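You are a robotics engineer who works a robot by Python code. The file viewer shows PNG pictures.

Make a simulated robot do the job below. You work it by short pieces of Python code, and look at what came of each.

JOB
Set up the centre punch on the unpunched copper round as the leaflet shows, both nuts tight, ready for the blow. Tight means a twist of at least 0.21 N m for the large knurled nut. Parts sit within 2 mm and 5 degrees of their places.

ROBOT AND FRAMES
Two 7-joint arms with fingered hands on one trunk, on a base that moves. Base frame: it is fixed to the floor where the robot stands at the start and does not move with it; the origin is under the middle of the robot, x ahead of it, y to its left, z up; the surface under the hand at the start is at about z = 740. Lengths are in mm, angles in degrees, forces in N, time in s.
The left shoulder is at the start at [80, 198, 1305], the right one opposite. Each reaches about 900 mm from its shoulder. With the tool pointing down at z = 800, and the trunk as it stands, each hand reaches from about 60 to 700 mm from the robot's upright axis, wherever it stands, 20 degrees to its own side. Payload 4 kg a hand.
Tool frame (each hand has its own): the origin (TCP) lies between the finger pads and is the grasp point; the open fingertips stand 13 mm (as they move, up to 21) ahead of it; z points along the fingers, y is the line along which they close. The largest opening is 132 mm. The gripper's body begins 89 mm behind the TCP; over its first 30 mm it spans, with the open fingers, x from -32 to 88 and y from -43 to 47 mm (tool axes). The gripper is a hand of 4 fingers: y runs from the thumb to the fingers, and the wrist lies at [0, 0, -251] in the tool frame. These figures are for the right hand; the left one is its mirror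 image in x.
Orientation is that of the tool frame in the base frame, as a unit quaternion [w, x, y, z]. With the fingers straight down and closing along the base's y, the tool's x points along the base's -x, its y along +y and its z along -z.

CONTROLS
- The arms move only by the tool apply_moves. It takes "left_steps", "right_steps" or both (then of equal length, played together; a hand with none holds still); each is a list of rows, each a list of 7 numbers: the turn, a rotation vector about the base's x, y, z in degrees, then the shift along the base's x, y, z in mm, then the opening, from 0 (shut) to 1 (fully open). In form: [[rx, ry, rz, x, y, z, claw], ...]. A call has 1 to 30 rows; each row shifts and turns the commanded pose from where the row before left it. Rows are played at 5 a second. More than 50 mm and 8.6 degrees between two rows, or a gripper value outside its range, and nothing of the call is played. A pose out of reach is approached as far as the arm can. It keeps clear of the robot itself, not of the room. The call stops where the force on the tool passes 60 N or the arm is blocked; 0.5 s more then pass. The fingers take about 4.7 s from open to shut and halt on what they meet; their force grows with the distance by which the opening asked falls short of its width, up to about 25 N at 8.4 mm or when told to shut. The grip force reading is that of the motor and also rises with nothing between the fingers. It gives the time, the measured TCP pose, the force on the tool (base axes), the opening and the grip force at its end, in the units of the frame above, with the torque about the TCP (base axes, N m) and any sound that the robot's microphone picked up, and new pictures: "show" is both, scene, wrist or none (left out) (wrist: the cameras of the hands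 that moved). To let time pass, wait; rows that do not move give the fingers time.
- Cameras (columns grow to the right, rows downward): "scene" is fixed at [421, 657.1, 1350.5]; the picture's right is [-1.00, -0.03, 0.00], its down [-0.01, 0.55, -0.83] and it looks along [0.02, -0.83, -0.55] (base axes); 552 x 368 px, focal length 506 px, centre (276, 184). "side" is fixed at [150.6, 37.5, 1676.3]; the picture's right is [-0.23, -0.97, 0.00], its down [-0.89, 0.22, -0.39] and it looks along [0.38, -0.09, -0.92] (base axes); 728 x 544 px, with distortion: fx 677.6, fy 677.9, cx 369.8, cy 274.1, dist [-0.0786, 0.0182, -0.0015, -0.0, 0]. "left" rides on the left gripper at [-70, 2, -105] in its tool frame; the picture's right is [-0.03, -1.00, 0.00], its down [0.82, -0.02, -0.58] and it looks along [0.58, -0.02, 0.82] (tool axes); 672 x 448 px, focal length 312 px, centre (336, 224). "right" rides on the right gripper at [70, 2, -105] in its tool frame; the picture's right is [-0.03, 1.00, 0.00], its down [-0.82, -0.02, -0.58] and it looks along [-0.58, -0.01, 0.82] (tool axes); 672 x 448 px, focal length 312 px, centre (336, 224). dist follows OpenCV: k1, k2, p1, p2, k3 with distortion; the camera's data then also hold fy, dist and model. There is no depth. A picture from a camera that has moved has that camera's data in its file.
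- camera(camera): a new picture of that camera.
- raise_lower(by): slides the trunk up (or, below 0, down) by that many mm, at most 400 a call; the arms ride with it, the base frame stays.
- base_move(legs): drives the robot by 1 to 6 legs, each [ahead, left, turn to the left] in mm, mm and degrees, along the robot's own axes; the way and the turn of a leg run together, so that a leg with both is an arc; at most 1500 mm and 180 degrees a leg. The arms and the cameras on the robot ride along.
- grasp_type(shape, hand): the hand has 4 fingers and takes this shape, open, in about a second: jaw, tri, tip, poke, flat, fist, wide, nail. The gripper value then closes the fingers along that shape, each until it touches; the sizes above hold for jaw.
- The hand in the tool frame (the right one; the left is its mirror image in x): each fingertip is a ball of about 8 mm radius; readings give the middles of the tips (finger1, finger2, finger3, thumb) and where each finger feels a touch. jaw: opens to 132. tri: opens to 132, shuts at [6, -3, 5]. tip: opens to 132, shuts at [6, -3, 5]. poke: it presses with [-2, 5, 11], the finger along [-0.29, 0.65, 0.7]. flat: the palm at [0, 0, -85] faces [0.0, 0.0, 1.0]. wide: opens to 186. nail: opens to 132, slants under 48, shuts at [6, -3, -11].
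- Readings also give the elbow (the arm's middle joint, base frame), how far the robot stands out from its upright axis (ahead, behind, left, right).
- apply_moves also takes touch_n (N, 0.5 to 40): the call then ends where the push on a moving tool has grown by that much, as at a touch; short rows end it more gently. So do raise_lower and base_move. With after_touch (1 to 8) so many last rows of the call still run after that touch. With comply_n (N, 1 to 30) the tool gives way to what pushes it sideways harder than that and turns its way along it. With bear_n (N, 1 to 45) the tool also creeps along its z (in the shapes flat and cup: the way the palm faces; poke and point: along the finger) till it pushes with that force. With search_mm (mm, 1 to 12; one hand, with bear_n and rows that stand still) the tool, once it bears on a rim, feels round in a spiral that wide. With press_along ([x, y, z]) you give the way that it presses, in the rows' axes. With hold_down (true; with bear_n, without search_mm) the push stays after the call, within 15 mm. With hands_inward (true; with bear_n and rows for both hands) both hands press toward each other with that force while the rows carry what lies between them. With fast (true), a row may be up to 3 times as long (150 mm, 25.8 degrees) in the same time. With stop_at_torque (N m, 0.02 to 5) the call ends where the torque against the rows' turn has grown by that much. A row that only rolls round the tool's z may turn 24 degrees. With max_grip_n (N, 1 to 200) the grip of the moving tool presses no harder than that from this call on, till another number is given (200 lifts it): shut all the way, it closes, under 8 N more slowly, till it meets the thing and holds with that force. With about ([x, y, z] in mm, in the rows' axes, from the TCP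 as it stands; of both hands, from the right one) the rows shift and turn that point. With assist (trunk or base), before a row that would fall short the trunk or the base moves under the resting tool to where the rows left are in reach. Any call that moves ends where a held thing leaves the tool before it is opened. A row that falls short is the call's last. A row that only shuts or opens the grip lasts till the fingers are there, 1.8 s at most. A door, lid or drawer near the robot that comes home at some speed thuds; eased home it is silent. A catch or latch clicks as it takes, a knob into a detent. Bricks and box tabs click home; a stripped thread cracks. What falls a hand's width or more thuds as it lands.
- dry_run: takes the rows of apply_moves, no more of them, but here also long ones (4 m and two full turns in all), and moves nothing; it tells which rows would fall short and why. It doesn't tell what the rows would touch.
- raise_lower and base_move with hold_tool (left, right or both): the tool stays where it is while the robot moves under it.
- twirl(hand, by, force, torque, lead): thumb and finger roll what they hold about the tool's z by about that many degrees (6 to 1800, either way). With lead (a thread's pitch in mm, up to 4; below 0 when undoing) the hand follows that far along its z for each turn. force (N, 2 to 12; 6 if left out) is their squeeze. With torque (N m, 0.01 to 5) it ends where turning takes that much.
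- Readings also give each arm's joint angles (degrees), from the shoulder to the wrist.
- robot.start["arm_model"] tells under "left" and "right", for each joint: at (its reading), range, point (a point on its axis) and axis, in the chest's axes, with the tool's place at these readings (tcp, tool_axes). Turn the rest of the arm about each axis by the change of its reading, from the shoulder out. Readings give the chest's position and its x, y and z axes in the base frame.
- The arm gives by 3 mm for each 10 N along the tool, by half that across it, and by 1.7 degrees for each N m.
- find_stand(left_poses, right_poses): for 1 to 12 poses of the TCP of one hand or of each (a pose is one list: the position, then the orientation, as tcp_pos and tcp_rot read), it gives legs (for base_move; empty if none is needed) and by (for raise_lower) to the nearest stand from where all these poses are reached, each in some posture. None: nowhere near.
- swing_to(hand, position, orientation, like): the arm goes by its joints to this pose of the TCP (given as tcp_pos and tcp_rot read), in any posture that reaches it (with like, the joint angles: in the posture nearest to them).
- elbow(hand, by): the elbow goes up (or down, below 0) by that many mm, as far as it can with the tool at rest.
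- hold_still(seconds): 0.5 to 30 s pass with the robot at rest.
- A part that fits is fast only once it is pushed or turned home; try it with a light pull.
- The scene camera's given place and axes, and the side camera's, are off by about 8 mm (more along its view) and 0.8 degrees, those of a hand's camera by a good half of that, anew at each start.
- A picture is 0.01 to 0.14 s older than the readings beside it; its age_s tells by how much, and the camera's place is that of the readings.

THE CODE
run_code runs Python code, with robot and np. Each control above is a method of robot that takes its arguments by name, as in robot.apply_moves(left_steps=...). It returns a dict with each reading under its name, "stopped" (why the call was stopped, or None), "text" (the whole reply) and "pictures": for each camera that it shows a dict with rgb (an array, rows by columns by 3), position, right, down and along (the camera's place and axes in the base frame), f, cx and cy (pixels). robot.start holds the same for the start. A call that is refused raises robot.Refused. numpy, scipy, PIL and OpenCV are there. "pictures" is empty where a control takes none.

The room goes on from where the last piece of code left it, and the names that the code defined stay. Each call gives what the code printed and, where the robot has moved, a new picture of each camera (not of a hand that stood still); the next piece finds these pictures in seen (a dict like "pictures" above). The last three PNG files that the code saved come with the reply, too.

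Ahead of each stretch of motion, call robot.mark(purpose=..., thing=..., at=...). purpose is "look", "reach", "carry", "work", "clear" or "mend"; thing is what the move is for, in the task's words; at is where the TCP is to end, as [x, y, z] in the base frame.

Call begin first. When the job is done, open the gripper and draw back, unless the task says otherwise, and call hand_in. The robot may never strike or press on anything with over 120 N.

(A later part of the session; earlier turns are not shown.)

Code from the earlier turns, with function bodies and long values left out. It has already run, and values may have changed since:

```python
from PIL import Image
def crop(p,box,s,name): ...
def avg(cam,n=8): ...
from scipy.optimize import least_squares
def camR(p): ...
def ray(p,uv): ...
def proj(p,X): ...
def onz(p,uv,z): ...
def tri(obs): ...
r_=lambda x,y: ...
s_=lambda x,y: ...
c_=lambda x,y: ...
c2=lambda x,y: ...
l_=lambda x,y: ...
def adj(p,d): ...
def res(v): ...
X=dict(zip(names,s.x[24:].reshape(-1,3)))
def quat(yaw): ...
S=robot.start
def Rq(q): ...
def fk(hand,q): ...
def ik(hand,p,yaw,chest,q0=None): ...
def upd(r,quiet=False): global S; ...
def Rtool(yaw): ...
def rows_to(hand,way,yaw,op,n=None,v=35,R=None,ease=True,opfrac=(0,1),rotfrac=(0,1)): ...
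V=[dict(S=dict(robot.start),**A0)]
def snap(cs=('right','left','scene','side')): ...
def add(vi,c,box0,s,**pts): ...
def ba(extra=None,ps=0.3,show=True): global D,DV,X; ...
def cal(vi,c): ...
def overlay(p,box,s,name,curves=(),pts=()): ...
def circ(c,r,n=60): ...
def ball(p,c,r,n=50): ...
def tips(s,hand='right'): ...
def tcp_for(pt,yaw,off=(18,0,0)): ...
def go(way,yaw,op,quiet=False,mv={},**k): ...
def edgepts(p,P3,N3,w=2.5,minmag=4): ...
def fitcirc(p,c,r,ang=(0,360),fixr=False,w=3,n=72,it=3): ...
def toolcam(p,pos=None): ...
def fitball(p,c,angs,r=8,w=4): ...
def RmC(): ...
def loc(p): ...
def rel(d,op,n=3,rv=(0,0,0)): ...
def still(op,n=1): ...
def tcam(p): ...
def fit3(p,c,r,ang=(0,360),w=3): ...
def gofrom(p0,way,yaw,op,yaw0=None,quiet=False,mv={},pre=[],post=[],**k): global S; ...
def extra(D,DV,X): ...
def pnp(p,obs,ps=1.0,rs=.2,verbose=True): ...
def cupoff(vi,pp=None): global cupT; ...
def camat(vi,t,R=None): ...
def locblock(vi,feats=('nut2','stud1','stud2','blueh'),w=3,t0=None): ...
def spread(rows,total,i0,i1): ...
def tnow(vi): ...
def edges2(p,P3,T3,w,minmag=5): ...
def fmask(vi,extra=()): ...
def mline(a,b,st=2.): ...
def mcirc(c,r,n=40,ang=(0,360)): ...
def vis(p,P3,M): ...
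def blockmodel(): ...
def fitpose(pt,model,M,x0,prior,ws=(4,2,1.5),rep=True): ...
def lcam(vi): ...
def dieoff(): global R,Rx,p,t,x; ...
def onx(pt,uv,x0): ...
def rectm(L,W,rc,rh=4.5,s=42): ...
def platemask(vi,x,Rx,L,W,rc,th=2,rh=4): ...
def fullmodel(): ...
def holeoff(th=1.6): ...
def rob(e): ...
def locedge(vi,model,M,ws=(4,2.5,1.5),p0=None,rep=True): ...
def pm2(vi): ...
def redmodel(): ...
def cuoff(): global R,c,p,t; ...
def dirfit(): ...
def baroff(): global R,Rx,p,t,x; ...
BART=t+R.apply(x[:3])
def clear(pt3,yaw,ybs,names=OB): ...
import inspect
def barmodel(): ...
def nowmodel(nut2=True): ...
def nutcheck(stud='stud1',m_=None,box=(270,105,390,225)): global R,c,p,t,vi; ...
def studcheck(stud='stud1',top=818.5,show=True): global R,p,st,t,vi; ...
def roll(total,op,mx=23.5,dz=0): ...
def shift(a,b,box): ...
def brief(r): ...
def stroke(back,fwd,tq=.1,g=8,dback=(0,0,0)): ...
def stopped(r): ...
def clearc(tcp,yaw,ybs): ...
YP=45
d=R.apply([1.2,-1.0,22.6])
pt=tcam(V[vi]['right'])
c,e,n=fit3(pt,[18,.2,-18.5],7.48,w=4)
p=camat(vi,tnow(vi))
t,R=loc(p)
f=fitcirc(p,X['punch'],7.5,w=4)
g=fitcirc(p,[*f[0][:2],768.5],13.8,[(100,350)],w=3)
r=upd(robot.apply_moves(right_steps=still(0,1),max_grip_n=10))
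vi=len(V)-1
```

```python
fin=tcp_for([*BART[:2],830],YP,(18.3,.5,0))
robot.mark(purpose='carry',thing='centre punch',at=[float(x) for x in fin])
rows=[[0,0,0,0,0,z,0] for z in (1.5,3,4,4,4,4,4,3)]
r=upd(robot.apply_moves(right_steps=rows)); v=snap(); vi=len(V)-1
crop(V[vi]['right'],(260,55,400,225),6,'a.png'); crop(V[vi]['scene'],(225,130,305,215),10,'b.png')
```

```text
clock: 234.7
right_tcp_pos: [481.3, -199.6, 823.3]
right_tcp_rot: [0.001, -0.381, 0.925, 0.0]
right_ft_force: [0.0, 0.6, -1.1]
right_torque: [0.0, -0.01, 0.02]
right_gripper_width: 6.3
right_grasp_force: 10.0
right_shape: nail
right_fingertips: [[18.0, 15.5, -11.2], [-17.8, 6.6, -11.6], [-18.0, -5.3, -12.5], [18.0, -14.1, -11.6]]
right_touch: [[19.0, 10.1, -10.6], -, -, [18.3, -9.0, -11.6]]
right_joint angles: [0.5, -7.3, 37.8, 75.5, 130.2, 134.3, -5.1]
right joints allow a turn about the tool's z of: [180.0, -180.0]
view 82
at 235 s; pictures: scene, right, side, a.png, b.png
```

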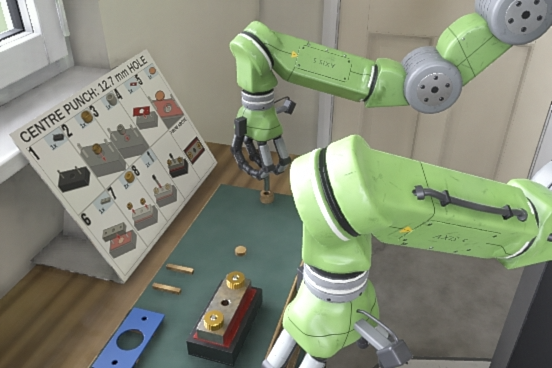

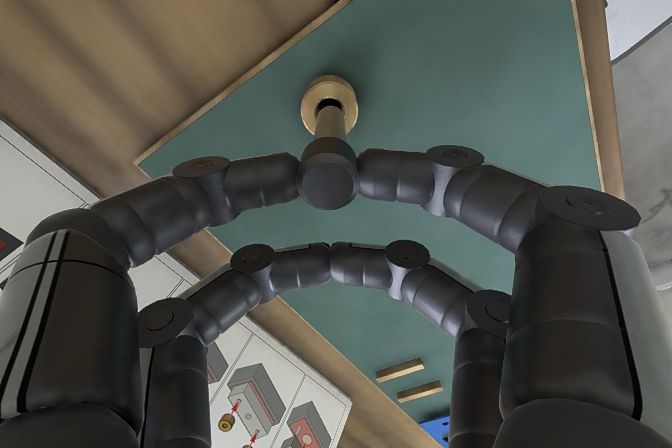

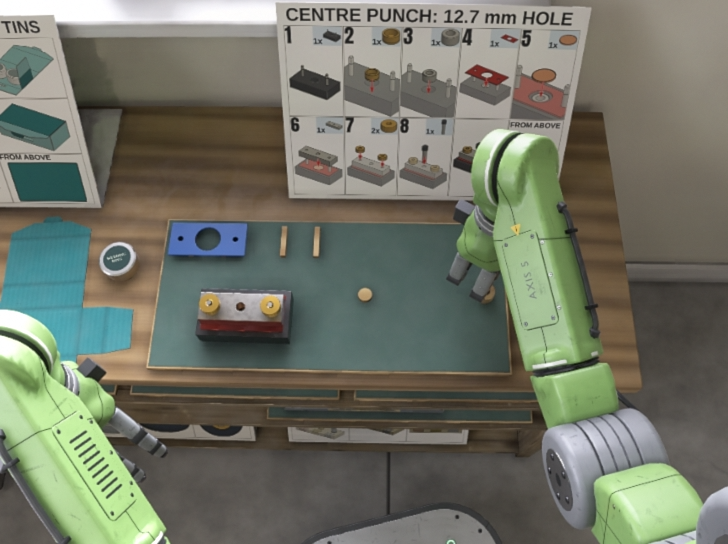

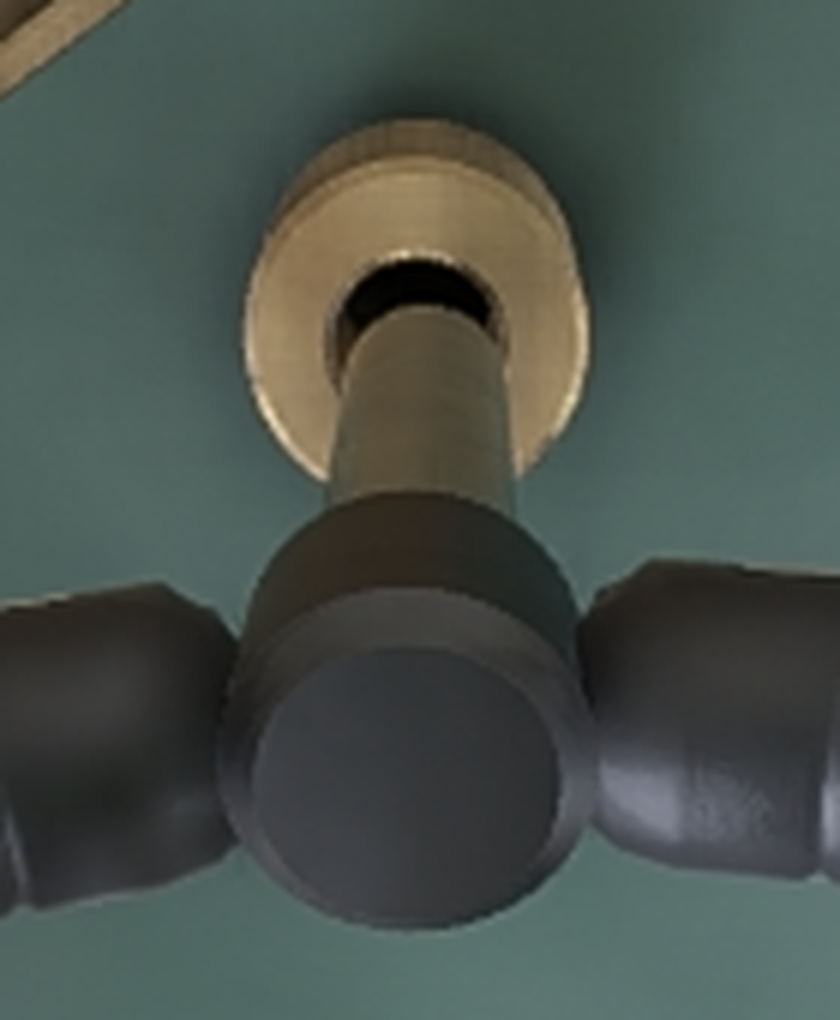

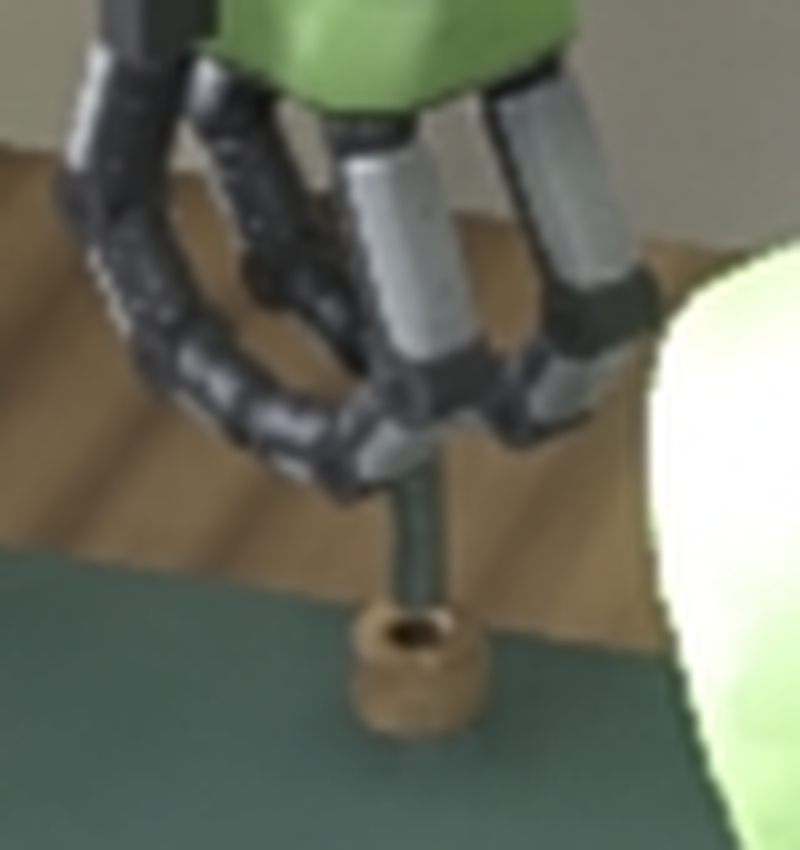

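```python
t=tnow(vi); S['right_tcp_pos']=list(t)
tgt=tcp_for([BART[0]+.2,BART[1]+.4,855],YP,(18.7,.8,0))
rows=rows_to('right',[[t[0],t[1]+10,884],[tgt[0],tgt[1],886],tgt],YP,0,n=22)
print(np.cumsum(np.array(rows),0)[:,2:6].round(0).tolist())
dr=robot.dry_run(right_steps=rows)['text']; print(dr)
if dr.startswith('every'):
    r=upd(robot.apply_moves(right_steps=rows)); v=snap(); vi=len(V)-1
    crop(v['right'],(260,55,400,225),6,'a.png'); crop(v['left'],(270,330,400,448),8,'b.png')
```

```text
[[0.0, 0.0, 0.0, 2.0], [0.0, 0.0, 2.0, 10.0], [0.0, 0.0, 3.0, 21.0], [0.0, 0.0, 6.0, 36.0], [0.0, 1.0, 14.0, 52.0], [0.0, 3.0, 33.0, 61.0], [0.0, 6.0, 56.0, 61.0], [0.0, 9.0, 81.0, 61.0], [0.0, 13.0, 108.0, 61.0], [0.0, 17.0, 136.0, 62.0], [0.0, 20.0, 164.0, 62.0], [0.0, 24.0, 192.0, 62.0], [0.0, 28.0, 219.0, 62.0], [0.0, 31.0, 246.0, 62.0], [0.0, 35.0, 271.0, 62.0], [0.0, 38.0, 294.0, 63.0], [0.0, 40.0, 315.0, 63.0], [0.0, 43.0, 333.0, 63.0], [0.0, 44.0, 344.0, 53.0], [0.0, 44.0, 344.0, 42.0], [0.0, 44.0, 344.0, 34.0], [0.0, 44.0, 344.0, 32.0]]
every row is in reach
right fingertips at the last pose, as now bent (base frame): [[501.0, 141.0, 868.0], [532.0, 160.0, 869.0], [541.0, 152.0, 869.0], [521.0, 121.0, 868.0]]
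clock: 240.1
right_tcp_pos: [522.1, 142.3, 856.6]
right_tcp_rot: [0.001, -0.385, 0.923, -0.001]
right_ft_force: [0.8, -0.4, 0.1]
right_torque: [0.0, -0.01, 0.01]
right_gripper_width: 6.5
right_grasp_force: 9.4
right_shape: nail
right_fingertips: [[18.0, 15.5, -11.2], [-17.8, 6.6, -11.6], [-18.0, -5.3, -12.5], [18.0, -14.1, -11.6]]
right_touch: [[18.7, 9.5, -11.4], -, -, [17.5, -8.6, -11.3]]
right_joint angles: [-37.6, 35.9, 12.4, 50.3, 138.0, 121.8, 40.4]
right joints allow a turn about the tool's z of: [130.0, -220.0]
view 83
at 240 s; pictures: scene, right, side, a.png, b.png
```

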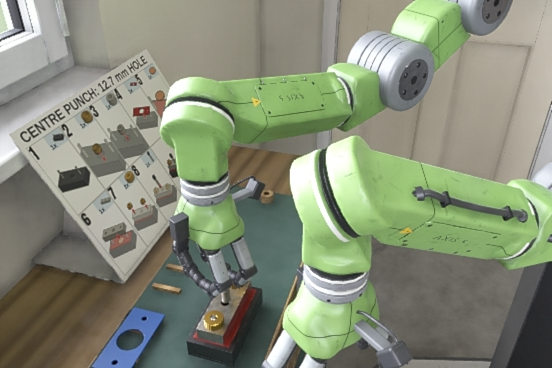

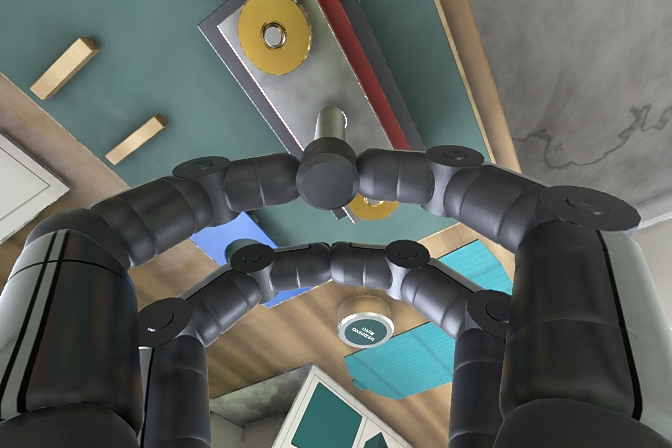

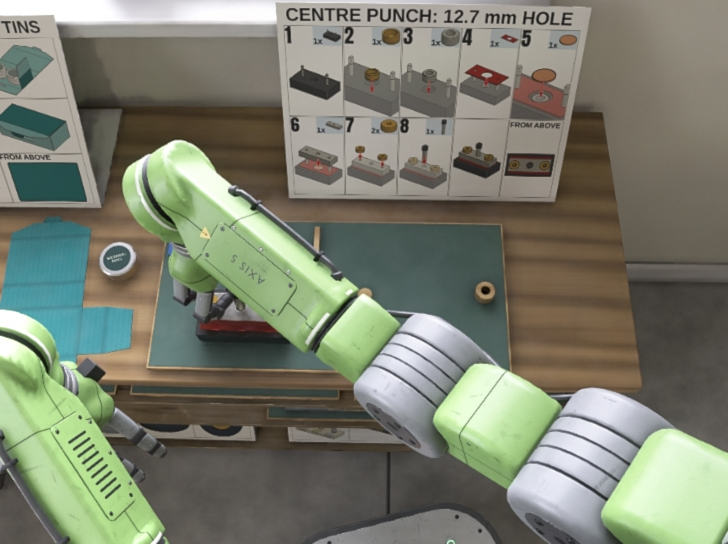

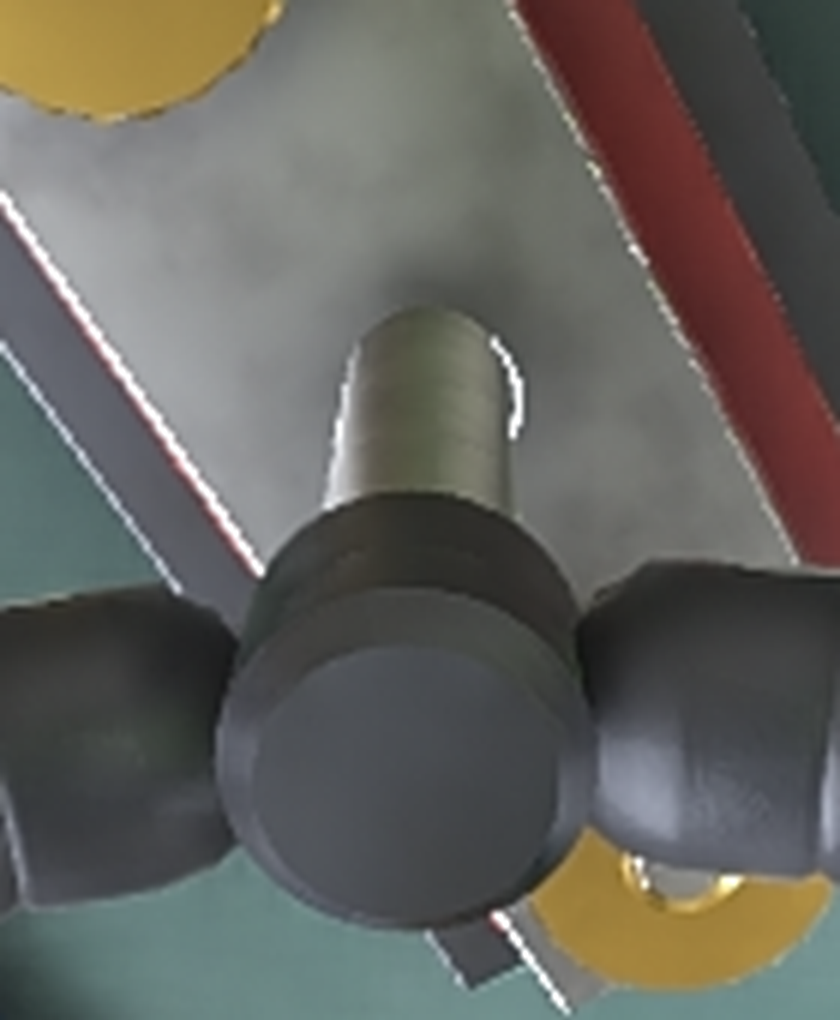

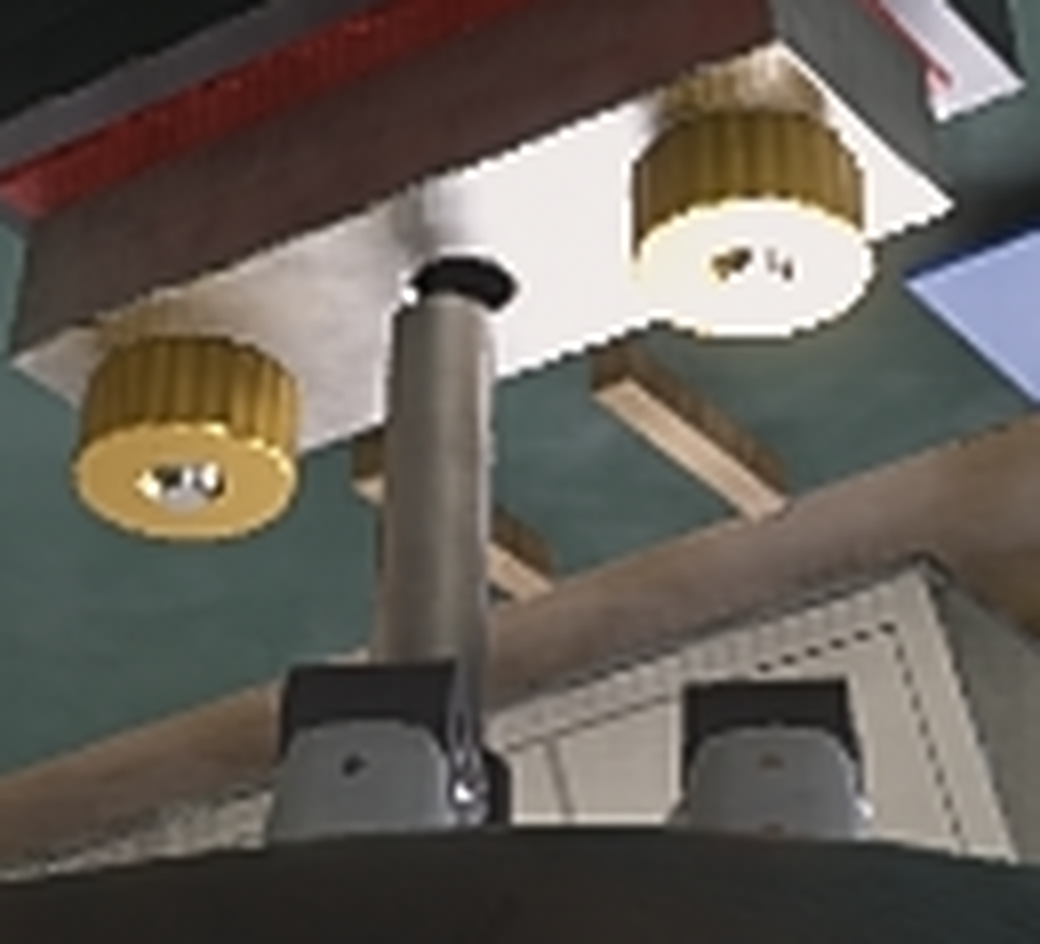

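```python
vi=83
m=nowmodel(False); m['n1']=mcirc([*X['stud1'][:2],815.27],13.45,50); m['n2']=mcirc([*X['stud2'][:2],815.55],13.45,50)
for k in ('bh','bc'): del m[k]
def punchmask(vi): return fmask(vi,[((18.5,.6,z),10.5 if z<0 else 7.5) for z in range(-16,46,4)])
p=locedge(vi,m,punchmask(vi)); t,R=loc(p); print(t,R.apply([0,0,1]))
def lfit(vi,model):
    pc=lcam(vi); P3=np.vstack([m[0] for m in model.values()]); T3=np.vstack([m[1] for m in model.values()]); d=np.zeros(6); p=pc
    for w in (2.5,1.5,1.2):
        i,E,n=edges2(p,P3,T3,w)
        s=least_squares(lambda d:np.r_[.5*rob(((proj(adj(pc,d),P3[i])-E)*n).sum(1)/.5),d/np.array([1.]*3+[.2]*3)],d); d=s.x; p=adj(pc,d)
    return p
ml={k:m[k] for k in ('be1','be2','be4','n1','n2')}; ml['bc']=mcirc(BART,6.6,60,(40,220))
pl=lfit(vi,ml)
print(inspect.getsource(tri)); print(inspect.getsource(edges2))
def ray(p,u): a=onz(p,np.array(u,float),780)-p['position']; return a/np.linalg.norm(a)
def tri2(obs):
    A=np.zeros((3,3)); b=np.zeros(3)
    for p_,u in obs: d=ray(p_,u); Mx=np.eye(3)-np.outer(d,d); A+=Mx; b+=Mx@p_['position']
    x=np.linalg.solve(A,b); return x,[ (proj(p_,x)[0]-u).round(2) for p_,u in obs]
tip,e=tri2([(p,(260+427/6,55+378/6)),(pl,(270+442/8,330+318/8))]); print(tip,e,R.inv().apply(tip-t))
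head=t+R.apply([18.1,.6,-2])
overlay(p,(300,85,365,150),14,'a.png',[circ(BART,6.6),circ(tip,6.35)],[tip,BART])
overlay(pl,(300,350,360,420),14,'b.png',[circ(BART,6.6),circ(tip,6.35),circ(head,6.35),circ(tip+[0,0,30],6.35)],[tip,BART])
```

```text
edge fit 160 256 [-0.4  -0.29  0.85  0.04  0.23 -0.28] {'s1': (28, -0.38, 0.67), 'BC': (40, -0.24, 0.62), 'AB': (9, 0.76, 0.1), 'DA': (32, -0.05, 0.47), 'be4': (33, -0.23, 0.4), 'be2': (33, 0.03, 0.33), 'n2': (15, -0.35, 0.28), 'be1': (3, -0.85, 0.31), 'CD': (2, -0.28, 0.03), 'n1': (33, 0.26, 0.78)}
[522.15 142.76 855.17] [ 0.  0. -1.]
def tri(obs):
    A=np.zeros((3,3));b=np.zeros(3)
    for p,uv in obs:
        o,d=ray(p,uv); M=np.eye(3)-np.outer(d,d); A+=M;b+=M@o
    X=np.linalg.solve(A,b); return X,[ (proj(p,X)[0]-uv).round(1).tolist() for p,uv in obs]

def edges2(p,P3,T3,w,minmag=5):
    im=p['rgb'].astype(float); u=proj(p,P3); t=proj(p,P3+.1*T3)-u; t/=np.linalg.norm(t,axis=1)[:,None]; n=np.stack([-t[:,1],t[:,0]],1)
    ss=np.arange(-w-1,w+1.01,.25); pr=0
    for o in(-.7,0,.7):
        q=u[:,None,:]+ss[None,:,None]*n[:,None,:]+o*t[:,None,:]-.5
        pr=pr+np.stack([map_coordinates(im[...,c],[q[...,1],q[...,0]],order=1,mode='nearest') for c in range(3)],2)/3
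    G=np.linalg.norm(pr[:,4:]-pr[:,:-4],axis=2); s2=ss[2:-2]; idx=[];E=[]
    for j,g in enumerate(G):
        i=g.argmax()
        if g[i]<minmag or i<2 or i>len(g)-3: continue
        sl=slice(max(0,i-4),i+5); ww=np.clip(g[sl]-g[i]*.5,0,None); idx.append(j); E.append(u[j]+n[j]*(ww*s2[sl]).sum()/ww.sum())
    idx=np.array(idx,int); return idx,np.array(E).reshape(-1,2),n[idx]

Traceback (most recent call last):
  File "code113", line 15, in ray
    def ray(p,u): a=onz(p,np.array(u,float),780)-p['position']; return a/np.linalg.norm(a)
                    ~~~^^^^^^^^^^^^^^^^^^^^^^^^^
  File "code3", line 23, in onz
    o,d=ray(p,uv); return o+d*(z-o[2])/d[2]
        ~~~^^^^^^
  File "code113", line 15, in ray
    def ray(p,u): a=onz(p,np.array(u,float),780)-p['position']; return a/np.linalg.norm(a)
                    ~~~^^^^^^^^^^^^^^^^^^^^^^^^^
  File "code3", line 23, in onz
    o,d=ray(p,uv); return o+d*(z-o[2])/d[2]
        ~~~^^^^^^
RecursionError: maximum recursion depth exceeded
at 240 s; pictures: none, as the robot has not moved
```

```python
import linecache, ast
src=''.join(linecache.getlines('code3')); node=[n for n in ast.parse(src).body if isinstance(n,ast.FunctionDef) and n.name=='ray']
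code=ast.get_source_segment(src,node[0]); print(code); exec(code)
tip,e=tri([(p,np.array((260+427/6,55+378/6))),(pl,np.array((270+442/8,330+318/8)))]); print(tip,e,R.inv().apply(tip-t))
head=t+R.apply([18.1,.6,-2])
overlay(p,(300,85,365,150),14,'a.png',[circ(BART,6.6),circ(tip,6.35)],[tip,BART])
overlay(pl,(300,350,360,420),14,'b.png',[circ(BART,6.6),circ(tip,6.35),circ(head,6.35),circ(tip+[0,0,30],6.35)],[tip,BART])
```

```text
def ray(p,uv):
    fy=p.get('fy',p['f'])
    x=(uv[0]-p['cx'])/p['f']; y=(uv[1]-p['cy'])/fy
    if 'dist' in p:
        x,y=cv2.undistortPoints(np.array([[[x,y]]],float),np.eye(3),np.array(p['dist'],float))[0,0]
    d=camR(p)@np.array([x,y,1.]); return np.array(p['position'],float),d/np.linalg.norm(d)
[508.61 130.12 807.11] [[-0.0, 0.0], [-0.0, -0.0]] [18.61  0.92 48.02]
at 240 s; pictures: a.png, b.png
```

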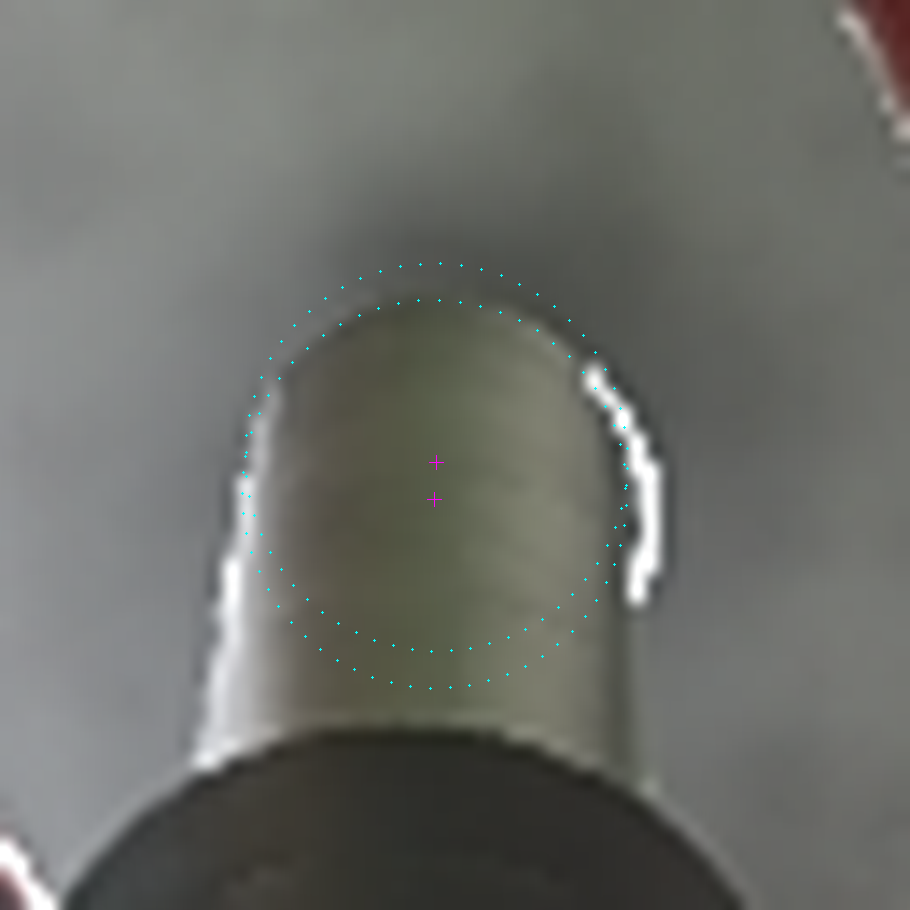

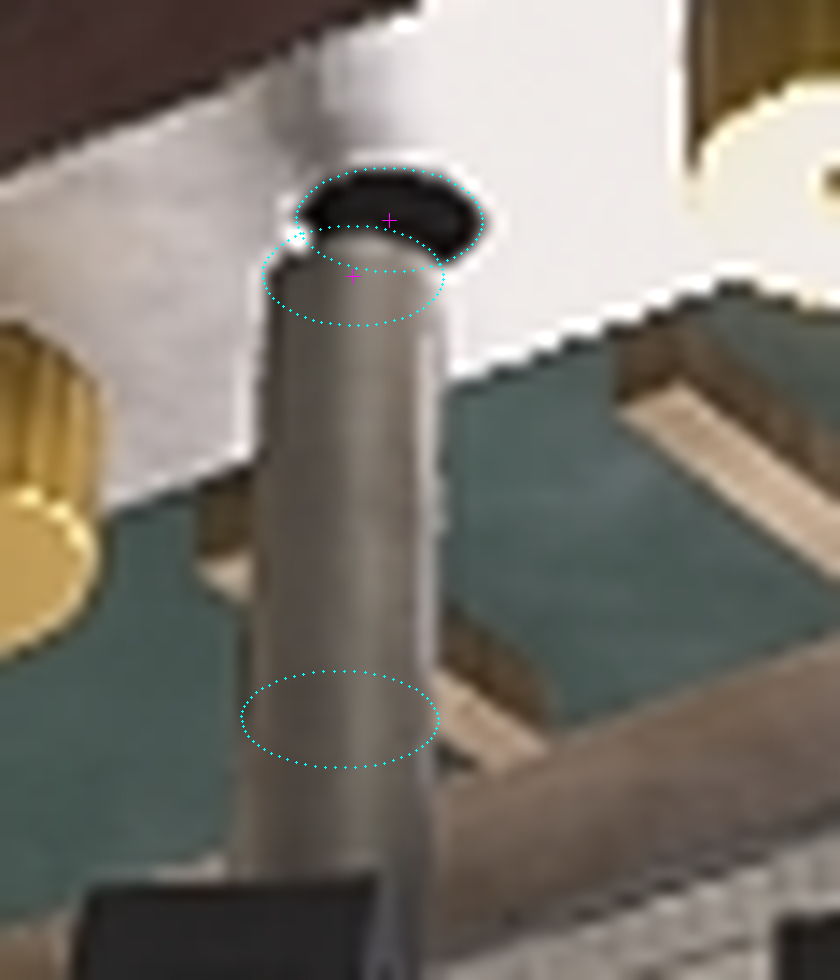

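```python
tip,e=tri([(p,np.array((300+432/14,85+487/14))),(pl,np.array((300+353/14,350+281/14)))]); TIP=R.inv().apply(tip-t); print(tip,e,TIP)
hole,e=tri([(p,np.array((300+452/14,85+505/14))),(pl,np.array((300+390/14,350+219/14)))]); print(hole,e)
d=hole-tip; d[2]=-2.0; print(d)
if np.linalg.norm(d[:2])<4:
    r=upd(robot.apply_moves(right_steps=rel(d,0,3),touch_n=2),1); brief(r); v=snap(('right','left')); vi=len(V)-1
    p=locedge(vi,m,punchmask(vi)); t,R=loc(p); tip=t+R.apply(TIP); print(t,tip,hole); pl=lfit(vi,ml)
    overlay(p,(300,85,365,150),14,'a.png',[circ(hole,6.8)],[tip,hole])
    overlay(pl,(300,350,360,420),14,'b.png',[circ(hole,6.6),circ(tip+[0,0,20],6.35)],[tip,hole])
```

```text
[508.87 130.3  807.57] [[0.2, -0.8], [0.3, 0.1]] [18.3   0.86 47.57]
[510.12 132.24 803.24] [[0.0, -0.0], [0.0, 0.0]]
[ 1.25  1.94 -2.  ]
241.1 None pos [524.7, 145.3, 855.8] F [0.0, -0.7, -0.9] T [0.0, -0.01, 0.01] g 9.9 j7 41.1 touch [[19.0, 10.0, -11.1], None, None, [19.0, -9.0, -10.5]] []
view 84
edge fit 149 242 [-0.38 -1.48  1.03  0.06  0.17 -0.22] {'s1': (24, -0.66, 0.63), 'BC': (39, -0.03, 0.66), 'be3': (1, 1.85, 0.0), 'AB': (4, 1.26, 0.06), 'DA': (32, -0.1, 0.38), 'be4': (33, -0.38, 0.38), 'be2': (34, -0.02, 0.39), 'n2': (13, -0.22, 0.25), 'be1': (3, -0.57, 0.7), 'CD': (4, -0.39, 0.08), 'n1': (28, 0.43, 0.75)}
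[524.15 145.02 853.86] [510.78 132.47 806.3 ] [510.12 132.24 803.24]
at 241 s; pictures: scene, side, a.png, b.png
```

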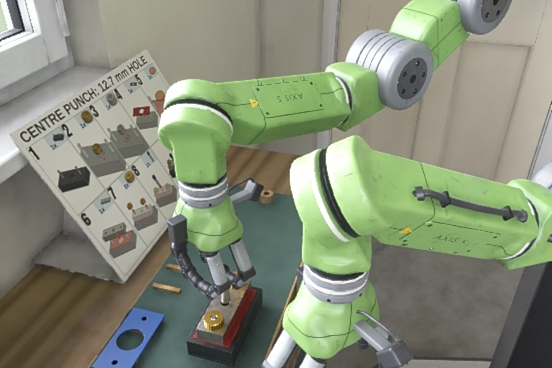

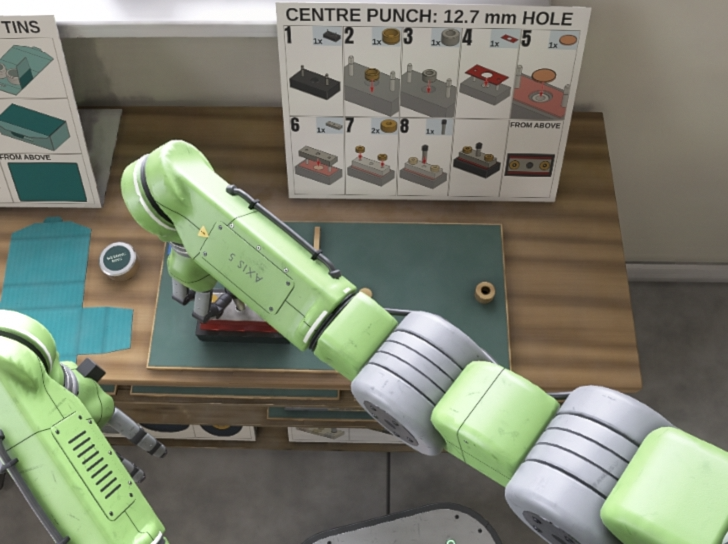

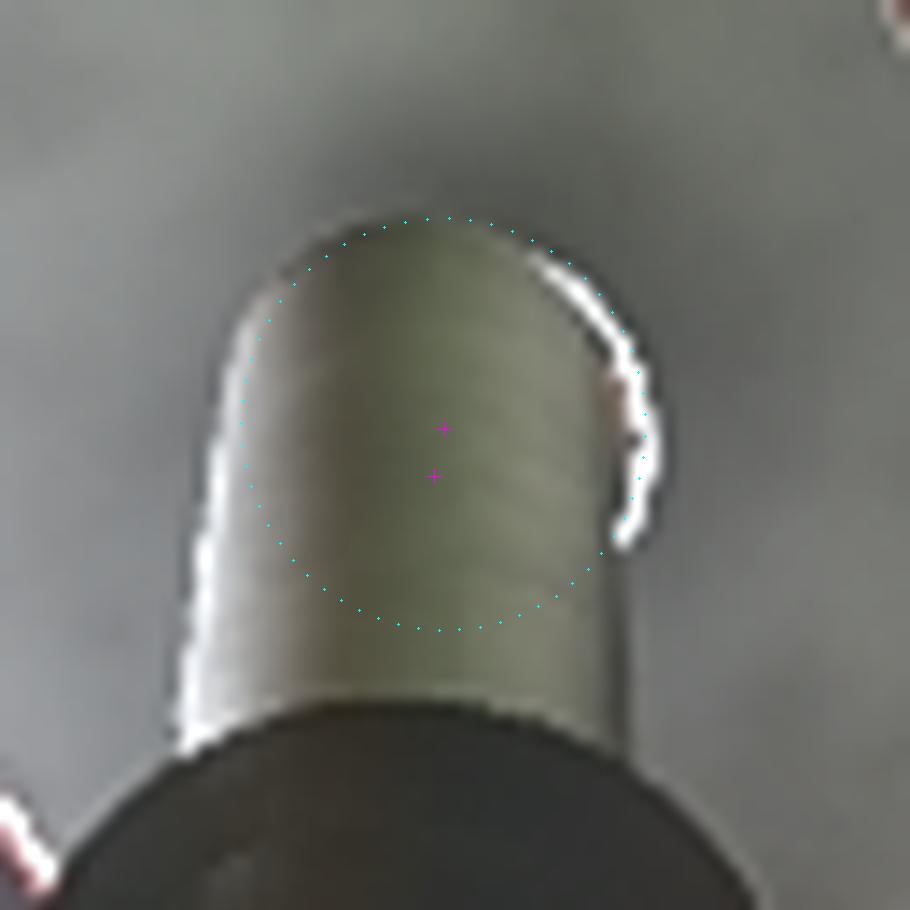

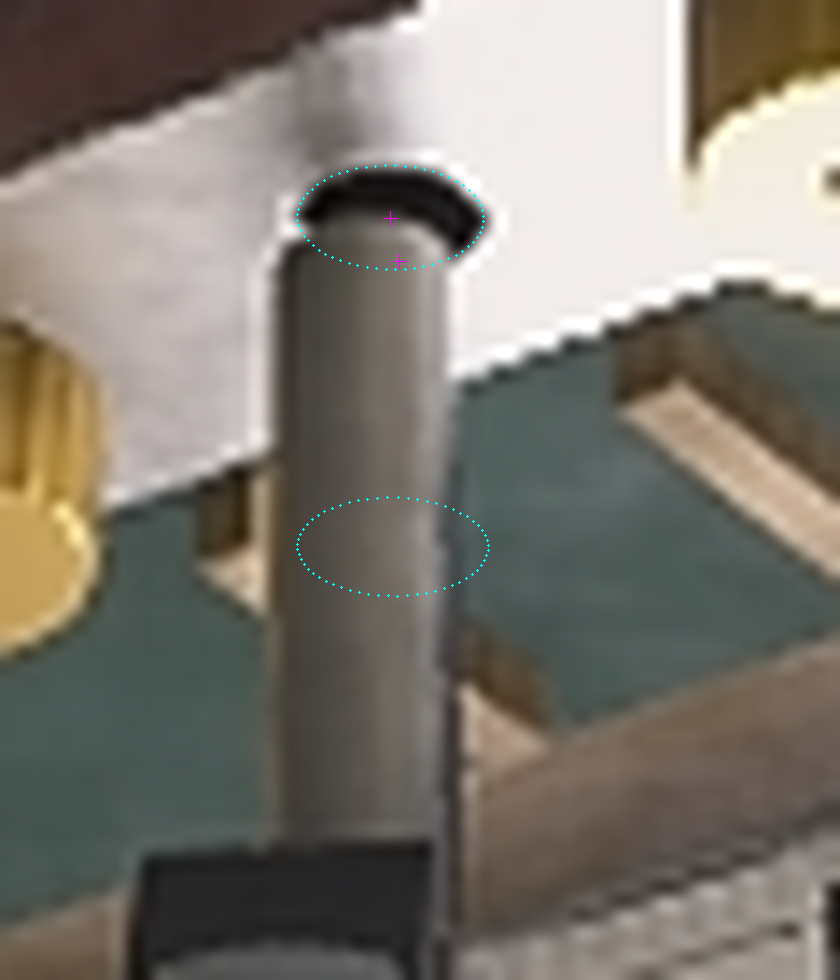

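```python
v=snap(('right','left')); vi=len(V)-1
print(S['right_fingertips'],S['right_touch'],S['right_tcp_rot'],V[83]['S']['right_tcp_rot'])
ims=[Image.fromarray(V[k]['right']['rgb']).crop((285,85,375,220)).resize((540,810),Image.LANCZOS) for k in (83,84,85)]
Image.fromarray(np.hstack([np.array(i) for i in ims])).save('a.png')
ims=[Image.fromarray(V[k]['left']['rgb']).crop((300,350,360,440)).resize((540,810),Image.LANCZOS) for k in (83,84,85)]
Image.fromarray(np.hstack([np.array(i) for i in ims])).save('b.png')
```

```text
view 85
[[18.0, 15.5, -11.2], [-17.8, 6.6, -11.6], [-18.0, -5.3, -12.5], [19.2, -13.5, -10.1]] [[19.0, 10.0, -11.1], None, None, [19.0, -9.0, -10.5]] [0.001, -0.385, 0.923, -0.001] [0.001, -0.385, 0.923, -0.001]
at 241 s; pictures: a.png, b.png
```

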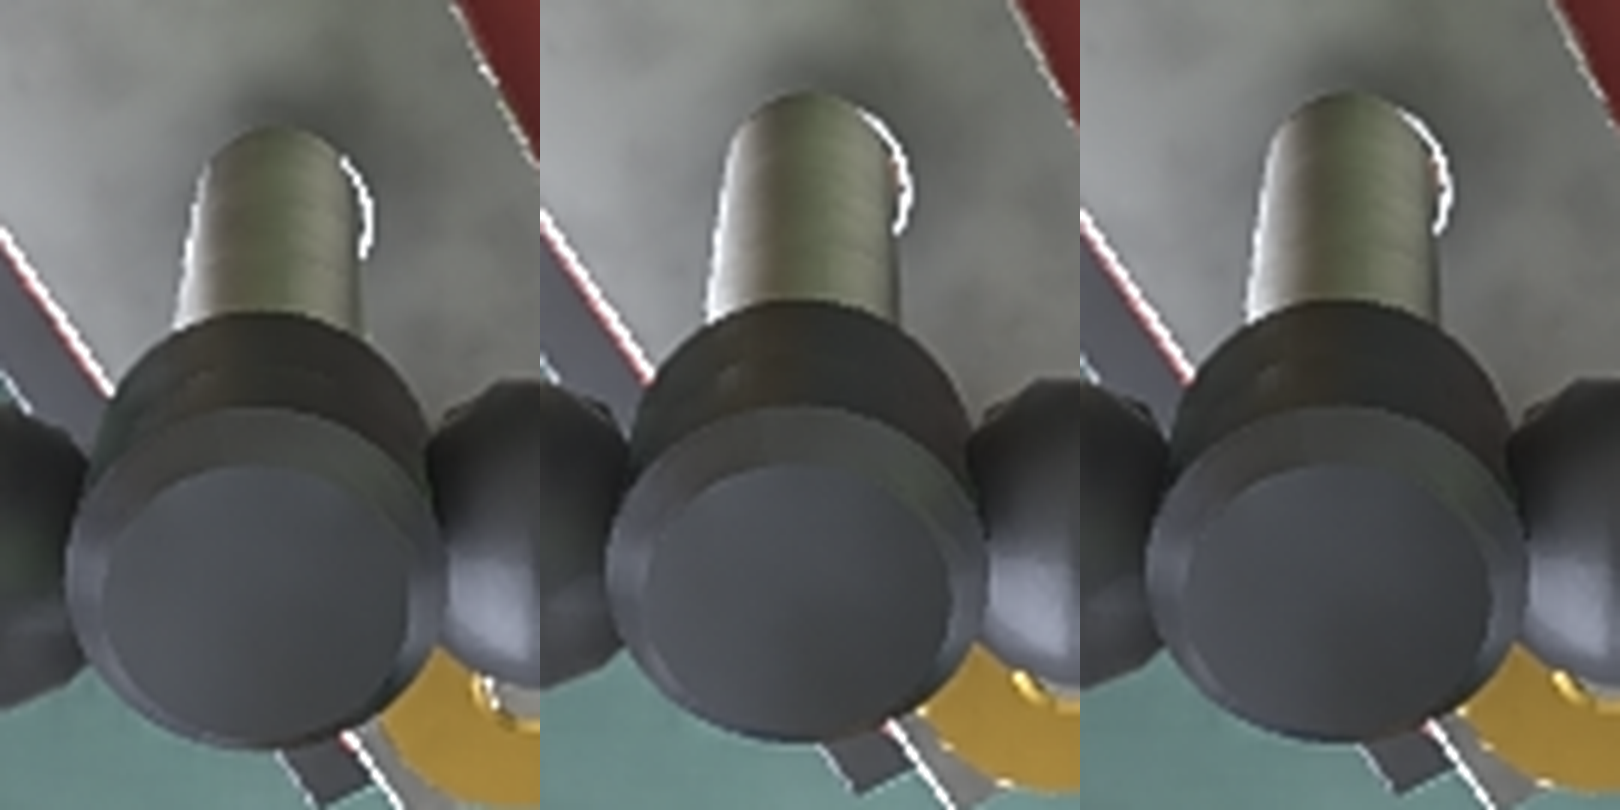

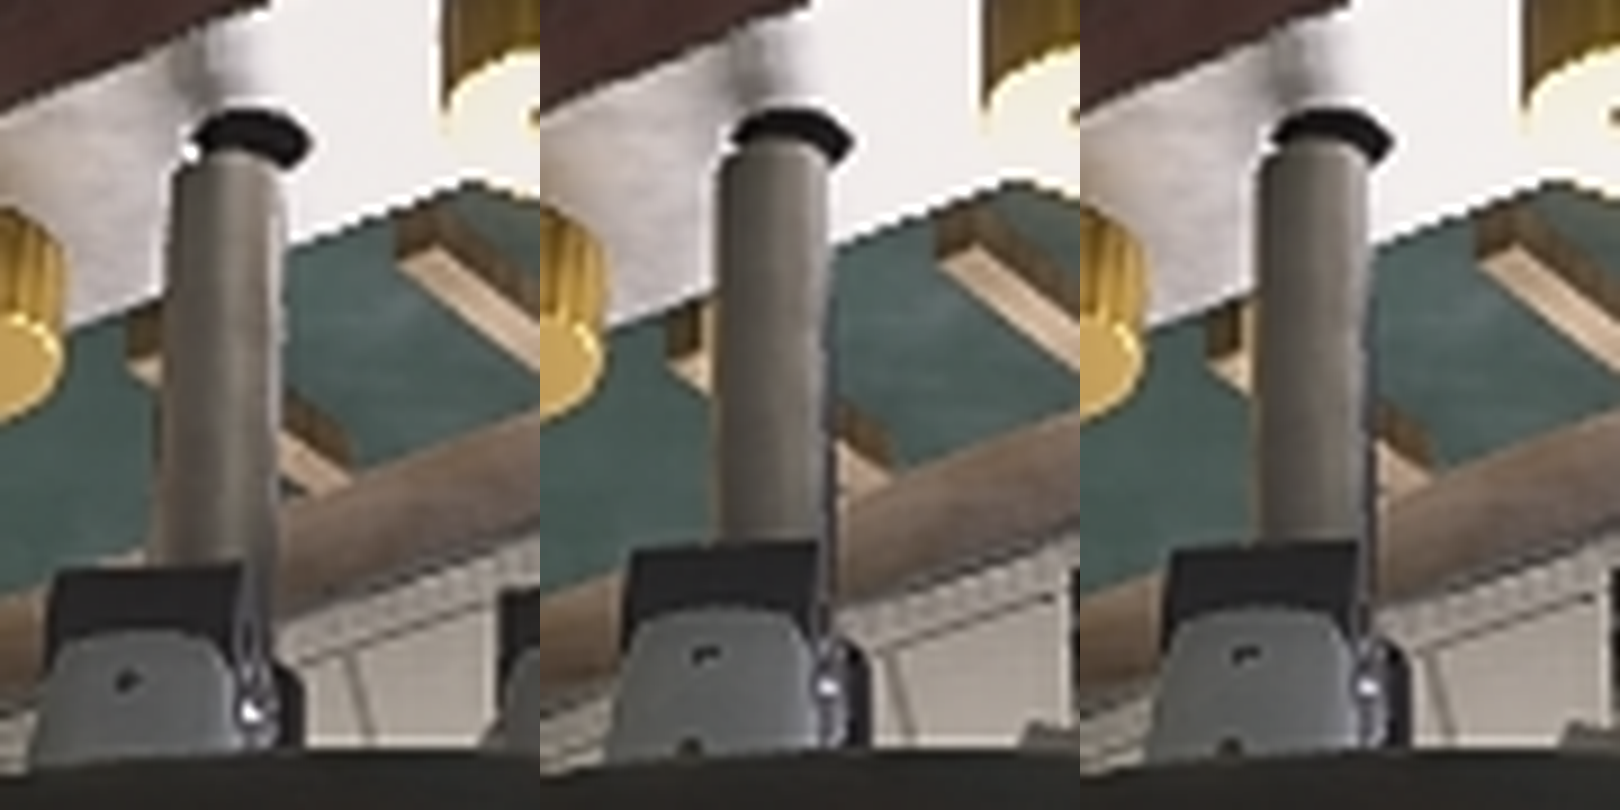

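```python
def around(p,P,h,s):
    u=proj(p,np.array(P,float))[0]; b=(int(u[0]-h),int(u[1]-h),int(u[0])+h,int(u[1])+h); return np.array(Image.fromarray(p['rgb']).crop(b).resize((s,s),Image.LANCZOS))
t82=tnow(82)+R.apply(TIP)
row1=[around(cal(82,'scene'),t82,16,500),around(lcam(82),t82,12,500),around(cal(82,'side'),t82,20,500)]
row2=[around(cal(83,'scene'),hole,16,500),around(cal(83,'side'),hole,20,500)]
v=snap(('scene','side')); row2+=[around(cal(len(V)-1,'scene'),hole,16,500)]
Image.fromarray(np.vstack([np.hstack(row1),np.hstack(row2)])).save('a.png')
crop(v['side'],(395,110,455,200),12,'b.png')
```

```text
view 86
at 241 s; pictures: a.png, b.png
```

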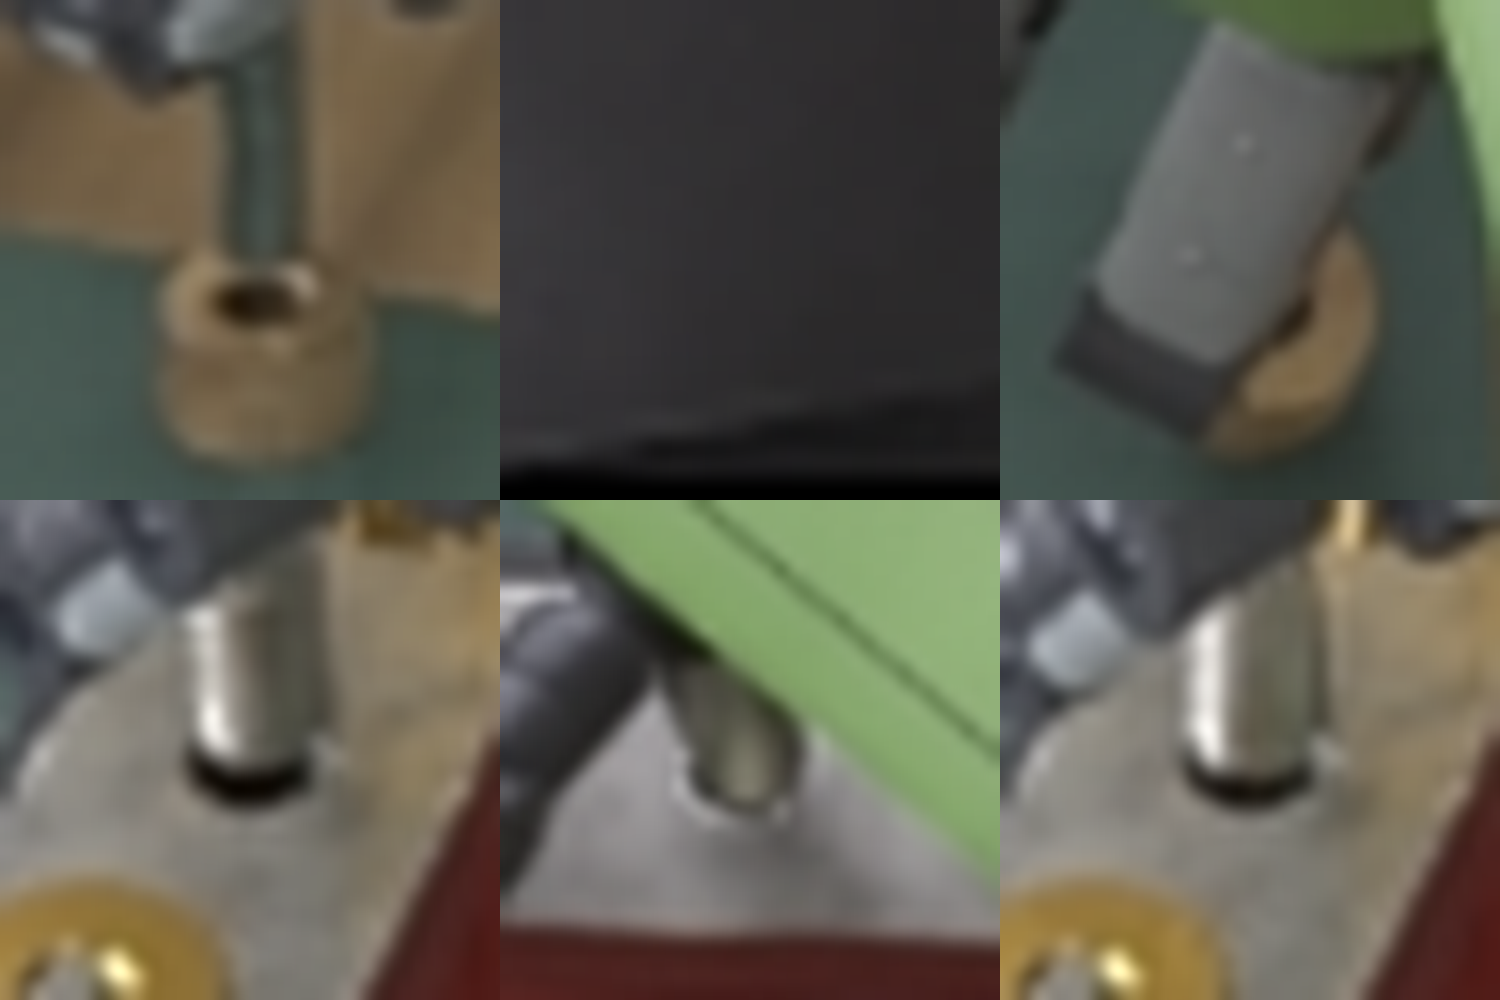

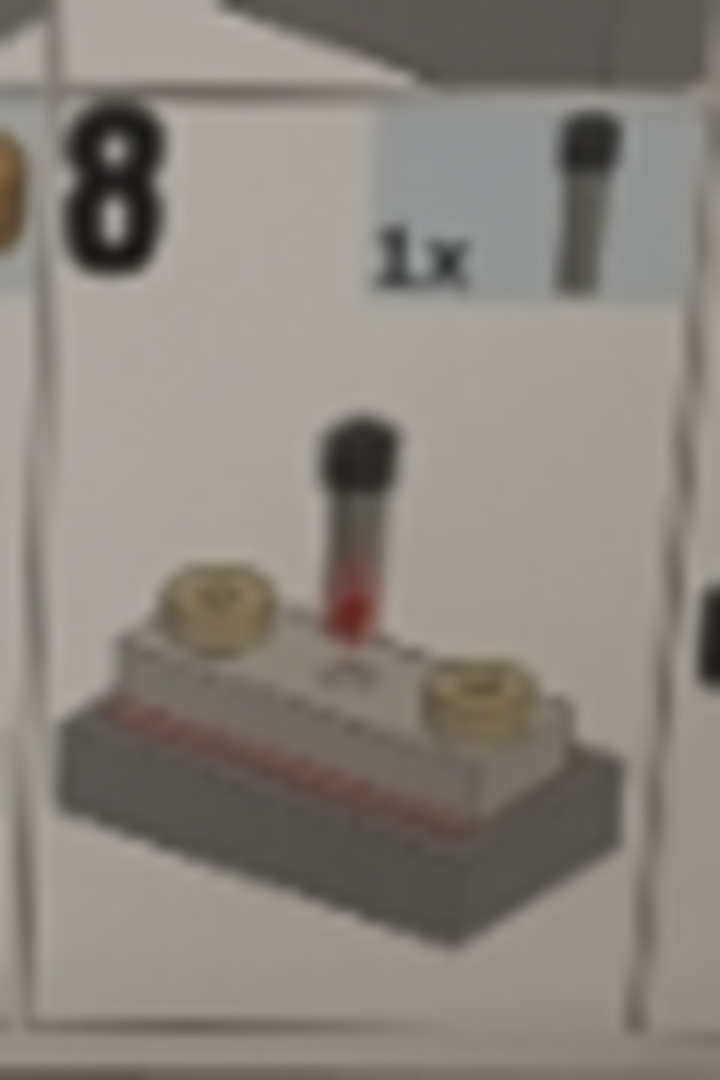

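```python
vi=85
p=locedge(vi,m,punchmask(vi)); t,R=loc(p); pl=lfit(vi,ml)
tip,e=tri([(p,np.array((300+414/14,85+408/14))),(pl,np.array((300+365/14,350+262/14)))]); TIP=R.inv().apply(tip-t); print(t,tip,e,TIP,hole-tip)
overlay(p,(300,85,365,150),14,'a.png',[circ(hole,6.8),circ(tip,6.35)],[tip,hole])
overlay(pl,(300,350,360,420),14,'b.png',[circ(hole,6.6),circ(tip,6.35)],[tip,hole])
for k in (83,84): print(V[k]['S']['chest position'],V[k]['S']['right_joint angles'],V[k]['S']['right_grasp_force'],V[k]['S']['right_gripper_width'])
```

```text
edge fit 150 242 [-0.39 -1.47  1.02  0.06  0.17 -0.22] {'s1': (24, -0.67, 0.63), 'BC': (39, -0.02, 0.66), 'be3': (1, 1.86, 0.0), 'AB': (4, 1.25, 0.06), 'DA': (32, -0.1, 0.37), 'be4': (33, -0.37, 0.37), 'be2': (34, -0.01, 0.39), 'n2': (13, -0.23, 0.25), 'be1': (3, -0.59, 0.7), 'CD': (5, -0.38, 0.38), 'n1': (29, 0.49, 0.76)}
[524.15 145.02 853.87] [509.55 130.43 805.97] [[0.1, -0.4], [0.2, 0.1]] [20.62  0.31 47.91] [ 0.57  1.81 -2.73]
[2.7, 1.6, 1319.5] [-37.6, 35.9, 12.4, 50.3, 138.0, 121.8, 40.4] 9.4 6.5
[2.7, 1.6, 1319.5] [-37.7, 37.0, 11.5, 49.3, 138.6, 120.7, 41.1] 9.9 6.4
at 241 s; pictures: a.png, b.png
```

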